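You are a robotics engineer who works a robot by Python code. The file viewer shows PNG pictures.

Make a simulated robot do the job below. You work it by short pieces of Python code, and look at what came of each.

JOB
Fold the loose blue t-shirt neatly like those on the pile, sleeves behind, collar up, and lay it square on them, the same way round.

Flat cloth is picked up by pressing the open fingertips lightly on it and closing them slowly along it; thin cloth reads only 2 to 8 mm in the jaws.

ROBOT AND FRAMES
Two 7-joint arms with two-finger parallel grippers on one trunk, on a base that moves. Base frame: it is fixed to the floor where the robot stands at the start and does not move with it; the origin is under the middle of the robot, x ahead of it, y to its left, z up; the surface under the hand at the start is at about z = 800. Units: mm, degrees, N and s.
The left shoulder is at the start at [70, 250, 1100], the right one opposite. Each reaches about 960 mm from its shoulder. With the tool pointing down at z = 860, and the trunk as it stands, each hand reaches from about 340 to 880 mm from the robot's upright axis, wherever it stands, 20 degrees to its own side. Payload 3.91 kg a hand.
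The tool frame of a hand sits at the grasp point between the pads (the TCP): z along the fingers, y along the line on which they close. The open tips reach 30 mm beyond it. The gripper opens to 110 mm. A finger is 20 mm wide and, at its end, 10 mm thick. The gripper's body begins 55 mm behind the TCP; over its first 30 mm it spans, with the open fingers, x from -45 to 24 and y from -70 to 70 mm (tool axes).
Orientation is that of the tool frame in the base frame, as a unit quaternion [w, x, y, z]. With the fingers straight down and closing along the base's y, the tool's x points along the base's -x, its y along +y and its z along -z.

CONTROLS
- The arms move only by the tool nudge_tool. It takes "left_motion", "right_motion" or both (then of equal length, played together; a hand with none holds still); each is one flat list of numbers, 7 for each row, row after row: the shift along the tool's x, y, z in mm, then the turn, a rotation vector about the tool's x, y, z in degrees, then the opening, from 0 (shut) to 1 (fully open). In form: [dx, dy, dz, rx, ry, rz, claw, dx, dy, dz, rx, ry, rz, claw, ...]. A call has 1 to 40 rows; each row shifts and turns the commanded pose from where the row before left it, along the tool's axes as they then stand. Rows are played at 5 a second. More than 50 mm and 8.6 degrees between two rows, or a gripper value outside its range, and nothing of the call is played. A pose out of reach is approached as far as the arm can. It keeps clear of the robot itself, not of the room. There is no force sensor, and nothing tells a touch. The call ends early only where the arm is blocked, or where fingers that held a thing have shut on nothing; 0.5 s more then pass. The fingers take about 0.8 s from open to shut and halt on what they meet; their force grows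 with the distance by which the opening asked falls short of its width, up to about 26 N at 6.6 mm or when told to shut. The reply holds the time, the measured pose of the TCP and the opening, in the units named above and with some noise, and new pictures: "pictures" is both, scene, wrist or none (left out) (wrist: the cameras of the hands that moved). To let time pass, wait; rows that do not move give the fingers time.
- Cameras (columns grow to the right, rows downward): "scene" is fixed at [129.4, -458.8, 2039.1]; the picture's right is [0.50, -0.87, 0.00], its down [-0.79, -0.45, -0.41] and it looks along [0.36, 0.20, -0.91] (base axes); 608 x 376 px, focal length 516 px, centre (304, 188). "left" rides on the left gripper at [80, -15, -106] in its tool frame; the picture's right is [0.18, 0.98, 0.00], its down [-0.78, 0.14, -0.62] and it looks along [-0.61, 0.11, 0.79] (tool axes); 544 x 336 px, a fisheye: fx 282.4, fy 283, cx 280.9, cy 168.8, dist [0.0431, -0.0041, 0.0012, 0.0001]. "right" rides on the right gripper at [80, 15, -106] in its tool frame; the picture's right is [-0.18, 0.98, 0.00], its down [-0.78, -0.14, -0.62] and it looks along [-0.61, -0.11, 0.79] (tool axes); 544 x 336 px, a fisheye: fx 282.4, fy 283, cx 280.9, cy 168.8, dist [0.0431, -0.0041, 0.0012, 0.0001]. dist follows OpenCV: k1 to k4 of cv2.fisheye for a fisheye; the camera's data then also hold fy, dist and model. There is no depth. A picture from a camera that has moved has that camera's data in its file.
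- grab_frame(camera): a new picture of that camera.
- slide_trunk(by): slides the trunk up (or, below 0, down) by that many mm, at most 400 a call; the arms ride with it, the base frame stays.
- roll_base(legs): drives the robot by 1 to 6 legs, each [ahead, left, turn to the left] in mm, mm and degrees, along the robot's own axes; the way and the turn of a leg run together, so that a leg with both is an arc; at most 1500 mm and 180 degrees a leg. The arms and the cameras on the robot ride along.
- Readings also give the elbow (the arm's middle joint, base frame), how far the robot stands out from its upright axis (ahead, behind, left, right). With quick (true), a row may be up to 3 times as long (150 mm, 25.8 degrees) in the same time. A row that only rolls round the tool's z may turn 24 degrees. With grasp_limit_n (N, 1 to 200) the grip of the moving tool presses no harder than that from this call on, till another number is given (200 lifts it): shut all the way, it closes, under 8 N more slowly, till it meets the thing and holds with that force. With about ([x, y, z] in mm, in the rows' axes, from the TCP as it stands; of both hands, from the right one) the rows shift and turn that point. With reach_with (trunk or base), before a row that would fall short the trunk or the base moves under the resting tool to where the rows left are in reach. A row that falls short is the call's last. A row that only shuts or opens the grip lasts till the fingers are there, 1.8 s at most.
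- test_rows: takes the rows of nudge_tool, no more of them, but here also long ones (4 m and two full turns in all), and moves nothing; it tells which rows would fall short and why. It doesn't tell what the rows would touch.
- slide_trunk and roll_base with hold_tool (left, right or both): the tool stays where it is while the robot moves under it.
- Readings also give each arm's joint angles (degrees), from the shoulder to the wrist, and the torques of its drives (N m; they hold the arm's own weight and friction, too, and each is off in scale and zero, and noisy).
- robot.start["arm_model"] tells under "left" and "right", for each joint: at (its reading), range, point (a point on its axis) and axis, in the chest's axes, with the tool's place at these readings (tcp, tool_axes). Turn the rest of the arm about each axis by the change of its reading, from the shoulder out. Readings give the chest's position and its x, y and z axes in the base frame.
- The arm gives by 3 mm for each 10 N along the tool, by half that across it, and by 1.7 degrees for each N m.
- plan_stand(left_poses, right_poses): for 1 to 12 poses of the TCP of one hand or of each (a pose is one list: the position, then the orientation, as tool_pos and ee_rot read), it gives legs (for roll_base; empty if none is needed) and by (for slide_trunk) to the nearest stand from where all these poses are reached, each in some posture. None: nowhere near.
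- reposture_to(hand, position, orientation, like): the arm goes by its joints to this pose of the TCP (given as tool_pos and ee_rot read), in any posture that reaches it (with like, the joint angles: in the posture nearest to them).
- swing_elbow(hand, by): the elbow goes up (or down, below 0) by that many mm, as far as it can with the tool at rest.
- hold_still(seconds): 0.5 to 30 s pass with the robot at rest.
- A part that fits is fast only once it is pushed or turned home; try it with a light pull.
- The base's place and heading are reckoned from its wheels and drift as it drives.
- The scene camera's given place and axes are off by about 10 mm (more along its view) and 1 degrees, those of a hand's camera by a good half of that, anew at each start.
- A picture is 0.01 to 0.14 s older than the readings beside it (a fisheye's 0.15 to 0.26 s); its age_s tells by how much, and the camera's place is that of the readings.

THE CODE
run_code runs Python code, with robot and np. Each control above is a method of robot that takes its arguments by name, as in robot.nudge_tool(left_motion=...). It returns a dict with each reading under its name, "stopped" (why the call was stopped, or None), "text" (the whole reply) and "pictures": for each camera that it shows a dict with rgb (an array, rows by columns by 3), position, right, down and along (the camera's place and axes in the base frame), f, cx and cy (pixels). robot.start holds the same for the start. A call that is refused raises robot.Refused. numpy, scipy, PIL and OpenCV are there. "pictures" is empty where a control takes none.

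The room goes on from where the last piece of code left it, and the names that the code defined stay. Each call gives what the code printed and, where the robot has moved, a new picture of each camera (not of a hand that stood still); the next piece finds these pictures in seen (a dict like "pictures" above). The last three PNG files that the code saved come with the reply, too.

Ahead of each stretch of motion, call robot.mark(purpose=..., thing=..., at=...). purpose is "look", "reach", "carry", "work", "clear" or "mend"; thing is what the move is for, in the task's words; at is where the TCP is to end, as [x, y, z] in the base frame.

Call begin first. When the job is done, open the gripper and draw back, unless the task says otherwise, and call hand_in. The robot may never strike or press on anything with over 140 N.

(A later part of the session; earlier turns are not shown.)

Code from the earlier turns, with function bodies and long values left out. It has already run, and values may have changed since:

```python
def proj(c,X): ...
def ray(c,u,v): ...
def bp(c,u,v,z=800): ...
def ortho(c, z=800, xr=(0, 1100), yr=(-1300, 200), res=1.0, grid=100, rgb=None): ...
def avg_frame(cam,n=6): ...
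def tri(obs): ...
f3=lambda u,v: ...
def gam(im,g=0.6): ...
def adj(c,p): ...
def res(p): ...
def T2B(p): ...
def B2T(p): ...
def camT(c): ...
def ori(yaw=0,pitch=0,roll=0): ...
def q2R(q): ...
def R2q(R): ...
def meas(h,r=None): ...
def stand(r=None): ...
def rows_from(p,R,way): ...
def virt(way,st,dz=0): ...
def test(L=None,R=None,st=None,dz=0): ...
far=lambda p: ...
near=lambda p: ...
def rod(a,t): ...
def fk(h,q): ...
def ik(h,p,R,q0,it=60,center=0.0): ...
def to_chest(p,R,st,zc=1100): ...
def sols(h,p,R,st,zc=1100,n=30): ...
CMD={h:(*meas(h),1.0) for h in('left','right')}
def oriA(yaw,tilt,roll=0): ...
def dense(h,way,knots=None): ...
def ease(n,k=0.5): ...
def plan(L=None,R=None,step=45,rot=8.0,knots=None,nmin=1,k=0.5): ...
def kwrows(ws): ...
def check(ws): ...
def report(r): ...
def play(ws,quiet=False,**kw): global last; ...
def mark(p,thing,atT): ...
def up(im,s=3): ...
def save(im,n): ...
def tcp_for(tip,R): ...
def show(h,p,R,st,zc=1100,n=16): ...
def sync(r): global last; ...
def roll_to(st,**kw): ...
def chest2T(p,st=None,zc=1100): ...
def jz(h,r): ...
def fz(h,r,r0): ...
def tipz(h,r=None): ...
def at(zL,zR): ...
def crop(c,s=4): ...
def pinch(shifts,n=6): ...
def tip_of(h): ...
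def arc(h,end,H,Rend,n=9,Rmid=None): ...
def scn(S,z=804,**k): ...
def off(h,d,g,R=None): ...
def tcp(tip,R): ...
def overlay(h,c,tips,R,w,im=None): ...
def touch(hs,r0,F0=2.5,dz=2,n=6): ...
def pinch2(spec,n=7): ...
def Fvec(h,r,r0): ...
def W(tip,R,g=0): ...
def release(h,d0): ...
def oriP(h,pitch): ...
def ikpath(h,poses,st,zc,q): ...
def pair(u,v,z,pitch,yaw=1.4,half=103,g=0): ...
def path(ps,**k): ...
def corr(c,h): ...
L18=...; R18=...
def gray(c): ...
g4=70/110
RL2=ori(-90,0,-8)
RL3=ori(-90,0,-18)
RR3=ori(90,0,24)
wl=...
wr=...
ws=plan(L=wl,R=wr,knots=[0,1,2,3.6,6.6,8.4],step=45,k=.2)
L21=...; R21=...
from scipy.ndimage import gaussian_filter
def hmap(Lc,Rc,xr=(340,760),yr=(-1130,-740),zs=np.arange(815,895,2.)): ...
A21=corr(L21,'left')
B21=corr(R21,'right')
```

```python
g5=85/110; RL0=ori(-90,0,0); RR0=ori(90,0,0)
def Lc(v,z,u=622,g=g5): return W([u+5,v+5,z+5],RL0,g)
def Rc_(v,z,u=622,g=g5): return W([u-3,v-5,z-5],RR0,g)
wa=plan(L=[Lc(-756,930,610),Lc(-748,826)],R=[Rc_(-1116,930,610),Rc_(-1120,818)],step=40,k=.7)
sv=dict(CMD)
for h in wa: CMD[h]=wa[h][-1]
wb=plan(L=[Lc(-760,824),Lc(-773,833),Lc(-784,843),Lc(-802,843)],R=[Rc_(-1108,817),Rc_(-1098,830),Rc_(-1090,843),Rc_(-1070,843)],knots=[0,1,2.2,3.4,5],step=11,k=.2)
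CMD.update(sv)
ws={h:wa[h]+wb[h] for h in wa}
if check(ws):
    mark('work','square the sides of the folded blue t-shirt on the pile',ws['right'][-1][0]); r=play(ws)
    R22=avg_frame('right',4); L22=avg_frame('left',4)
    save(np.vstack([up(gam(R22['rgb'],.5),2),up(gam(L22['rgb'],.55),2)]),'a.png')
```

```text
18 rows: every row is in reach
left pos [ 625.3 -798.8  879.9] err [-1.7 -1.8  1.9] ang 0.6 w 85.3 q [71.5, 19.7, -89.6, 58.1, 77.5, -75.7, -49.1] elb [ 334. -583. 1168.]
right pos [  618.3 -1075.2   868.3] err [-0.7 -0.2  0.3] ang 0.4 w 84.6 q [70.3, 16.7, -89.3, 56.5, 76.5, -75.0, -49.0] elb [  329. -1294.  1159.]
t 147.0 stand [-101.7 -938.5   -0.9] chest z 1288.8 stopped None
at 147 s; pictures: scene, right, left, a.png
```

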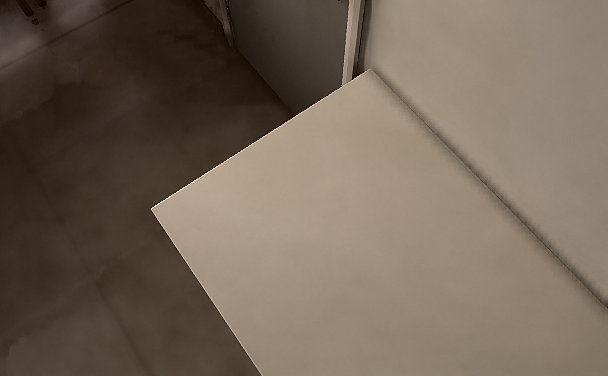

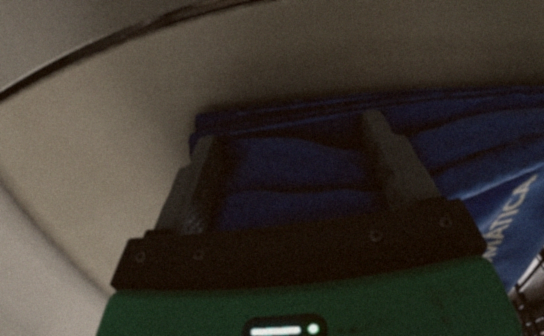

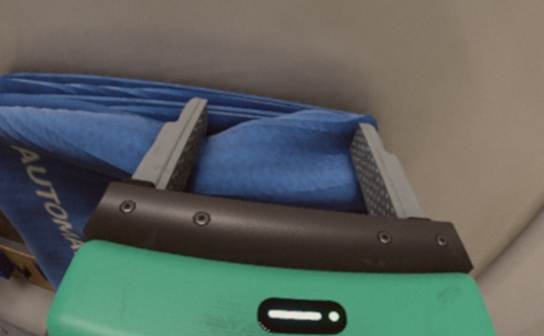

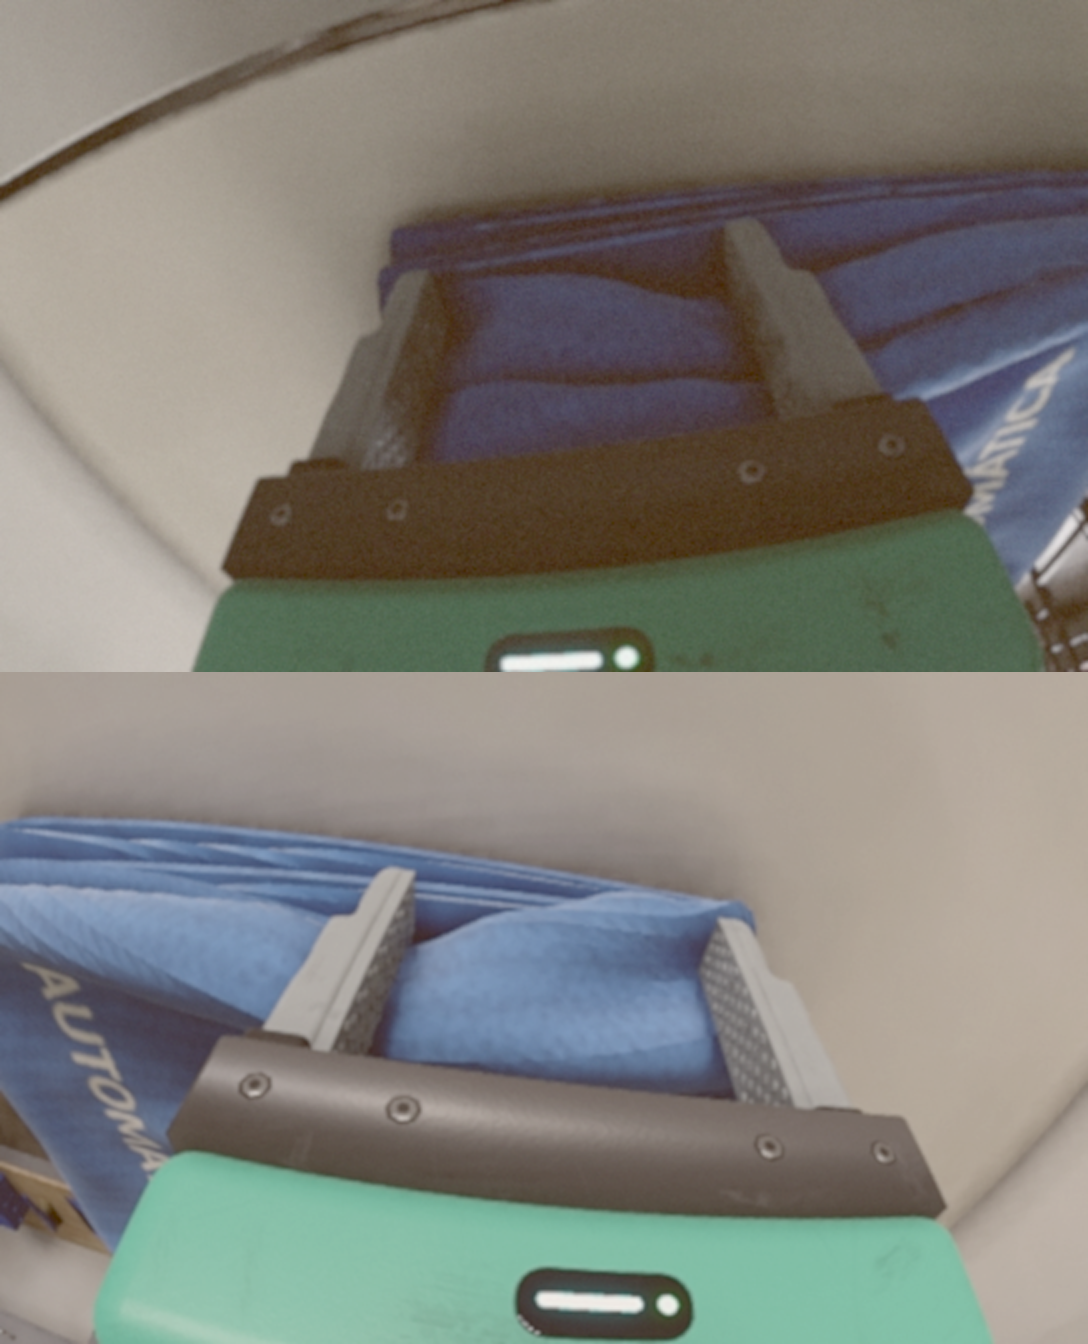

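```python
wl=[Lc(-799,852),Lc(-788,864),Lc(-772,895,615),W([565,-775,1010],ori(-90,2,-2),.9),W([535,-792,1085],ori(-89,3,0),1)]
wr=[Rc_(-1079,846),Rc_(-1093,856),Rc_(-1106,890,615),W([560,-1102,1000],ori(90,2,2),.9),W([530,-1090,1075],ori(91,3,0),1)]
ws=plan(L=wl,R=wr,knots=[0,1,2,3.3,6.2,8],step=45,k=.2)
if check(ws):
    mark('clear','draw back from the folded blue t-shirt',ws['right'][-1][0]); r=play(ws)
    R23=avg_frame('right',6); L23=avg_frame('left',6)
    save(np.hstack([up(gam(R23['rgb'][10:220,140:430],.5),3),up(gam(L23['rgb'][10:220,125:415],.55),3)]),'a.png')
    save(np.hstack([gam(ortho(corr(L23,'left'),z=850,xr=(300,830),yr=(-1150,-730),res=.55,grid=50),.6),gam(ortho(corr(R23,'right'),z=850,xr=(300,830),yr=(-1150,-730),res=.55,grid=50),.6)]),'b.png')
    H,Q=hmap(L23,R23,zs=np.arange(815,905,2.))
    for u in range(690,390,-40):
        i=(760-u)//2; print(u,[int(H[i,(60+20*j)//2]) if Q[i,(60+20*j)//2]>.55 else 0 for j in range(14)])
```

```text
10 rows: every row is in reach
left pos [ 532.5 -793.9 1116. ] err [-0.9 -1.9  1. ] ang 0.4 w 110.0 q [88.2, 34.7, -84.6, 93.5, 86.2, -93.0, -29.6] elb [ 312. -487. 1281.]
right pos [  528.4 -1091.2  1104.1] err [-0.1 -1.2 -0.9] ang 0.4 w 109.6 q [86.4, 33.0, -83.8, 93.4, 84.4, -92.4, -31.9] elb [  306. -1399.  1270.]
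t 149.5 stand [-101.8 -938.6   -0.9] chest z 1289.1 stopped None
690 [851, 851, 855, 829, 833, 847, 849, 0, 841, 843, 845, 0, 817, 0]
650 [863, 863, 859, 853, 853, 853, 855, 855, 855, 851, 855, 815, 865, 867]
610 [867, 867, 855, 855, 857, 861, 863, 859, 855, 853, 857, 861, 863, 863]
570 [871, 871, 855, 855, 857, 863, 861, 855, 853, 857, 861, 859, 857, 861]
530 [871, 871, 857, 855, 855, 857, 861, 855, 855, 861, 861, 859, 859, 865]
490 [873, 873, 859, 857, 857, 859, 859, 857, 857, 863, 859, 857, 861, 865]
450 [871, 869, 857, 857, 857, 857, 855, 853, 853, 855, 857, 857, 861, 865]
410 [869, 871, 865, 857, 823, 0, 0, 0, 885, 855, 855, 859, 865, 865]
at 150 s; pictures: scene, right, left, a.png, b.png
```

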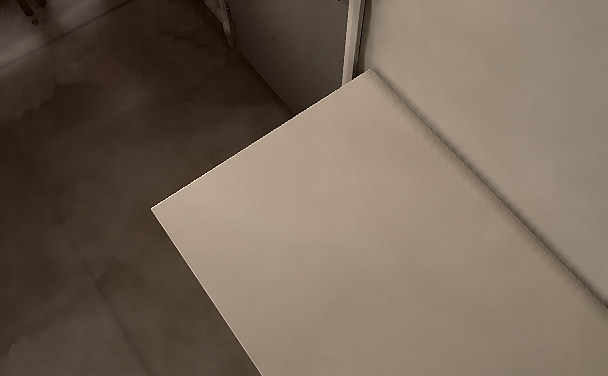

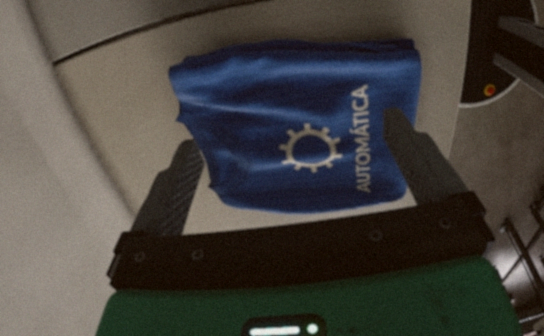

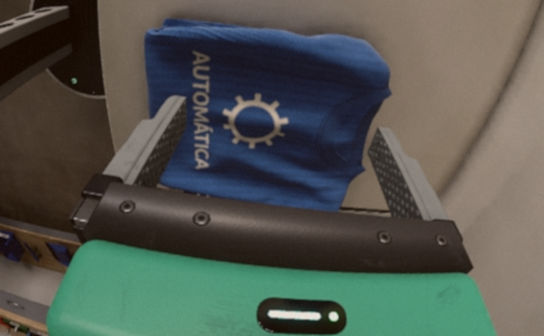

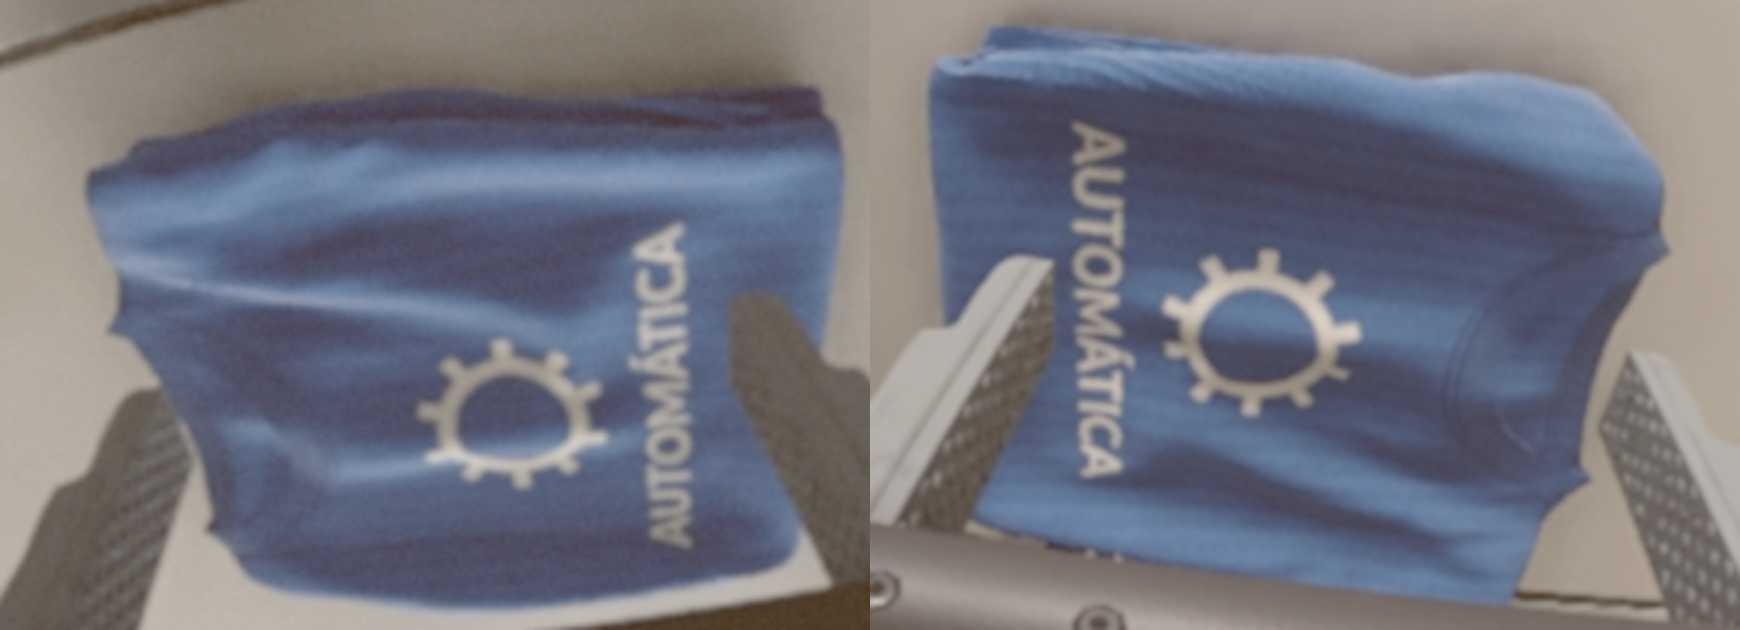

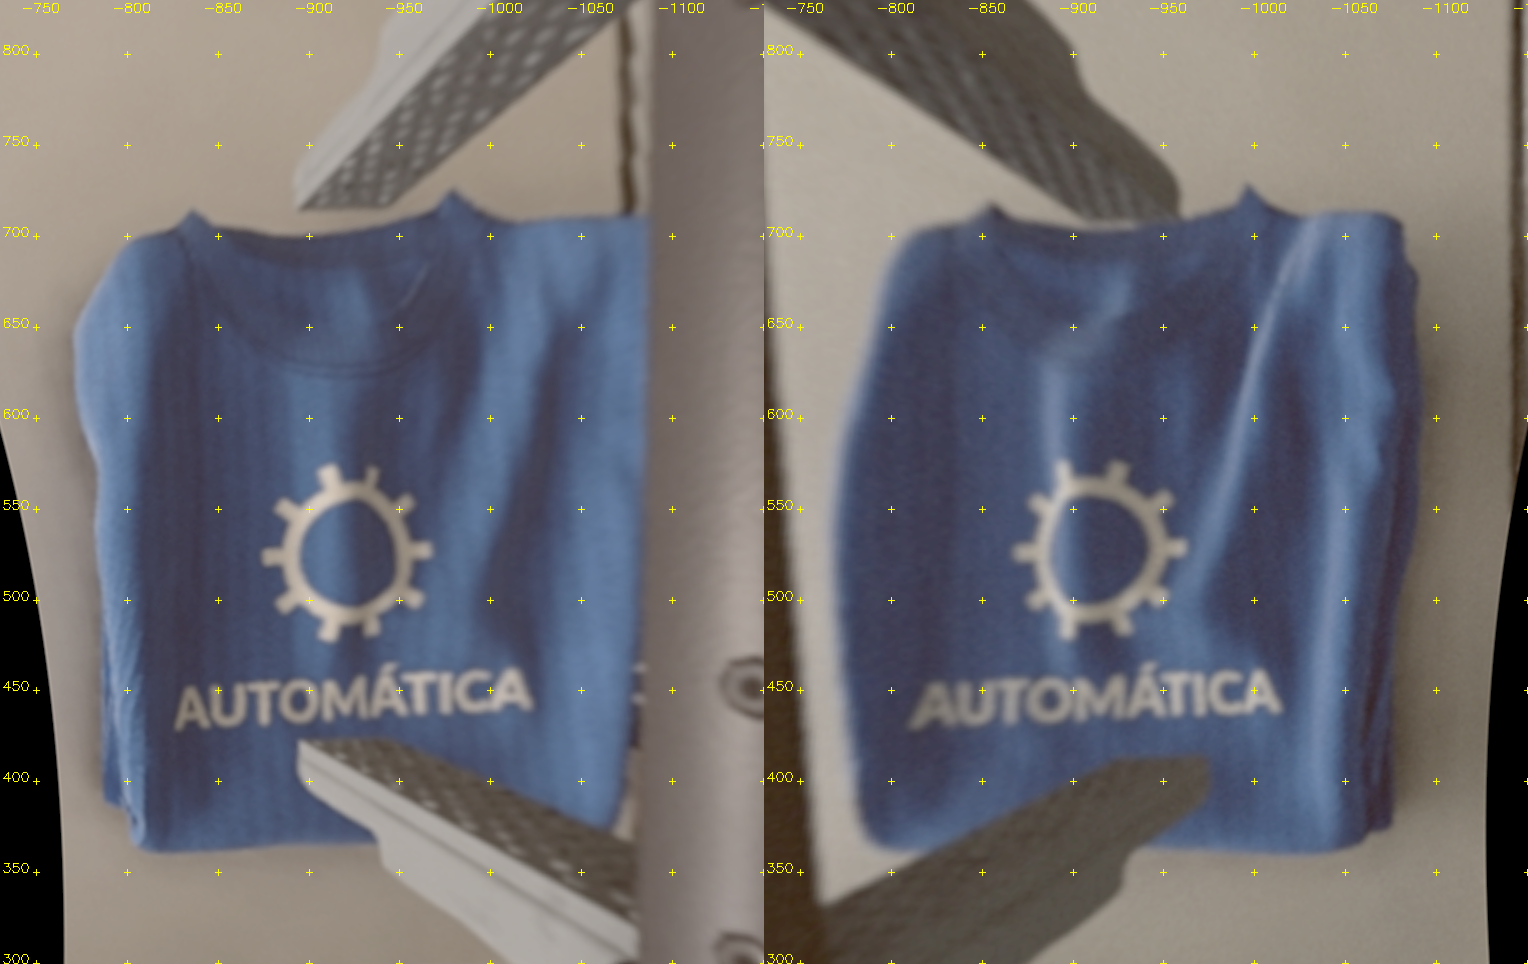

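Request:
hand_in()

```text
Handed in.
```

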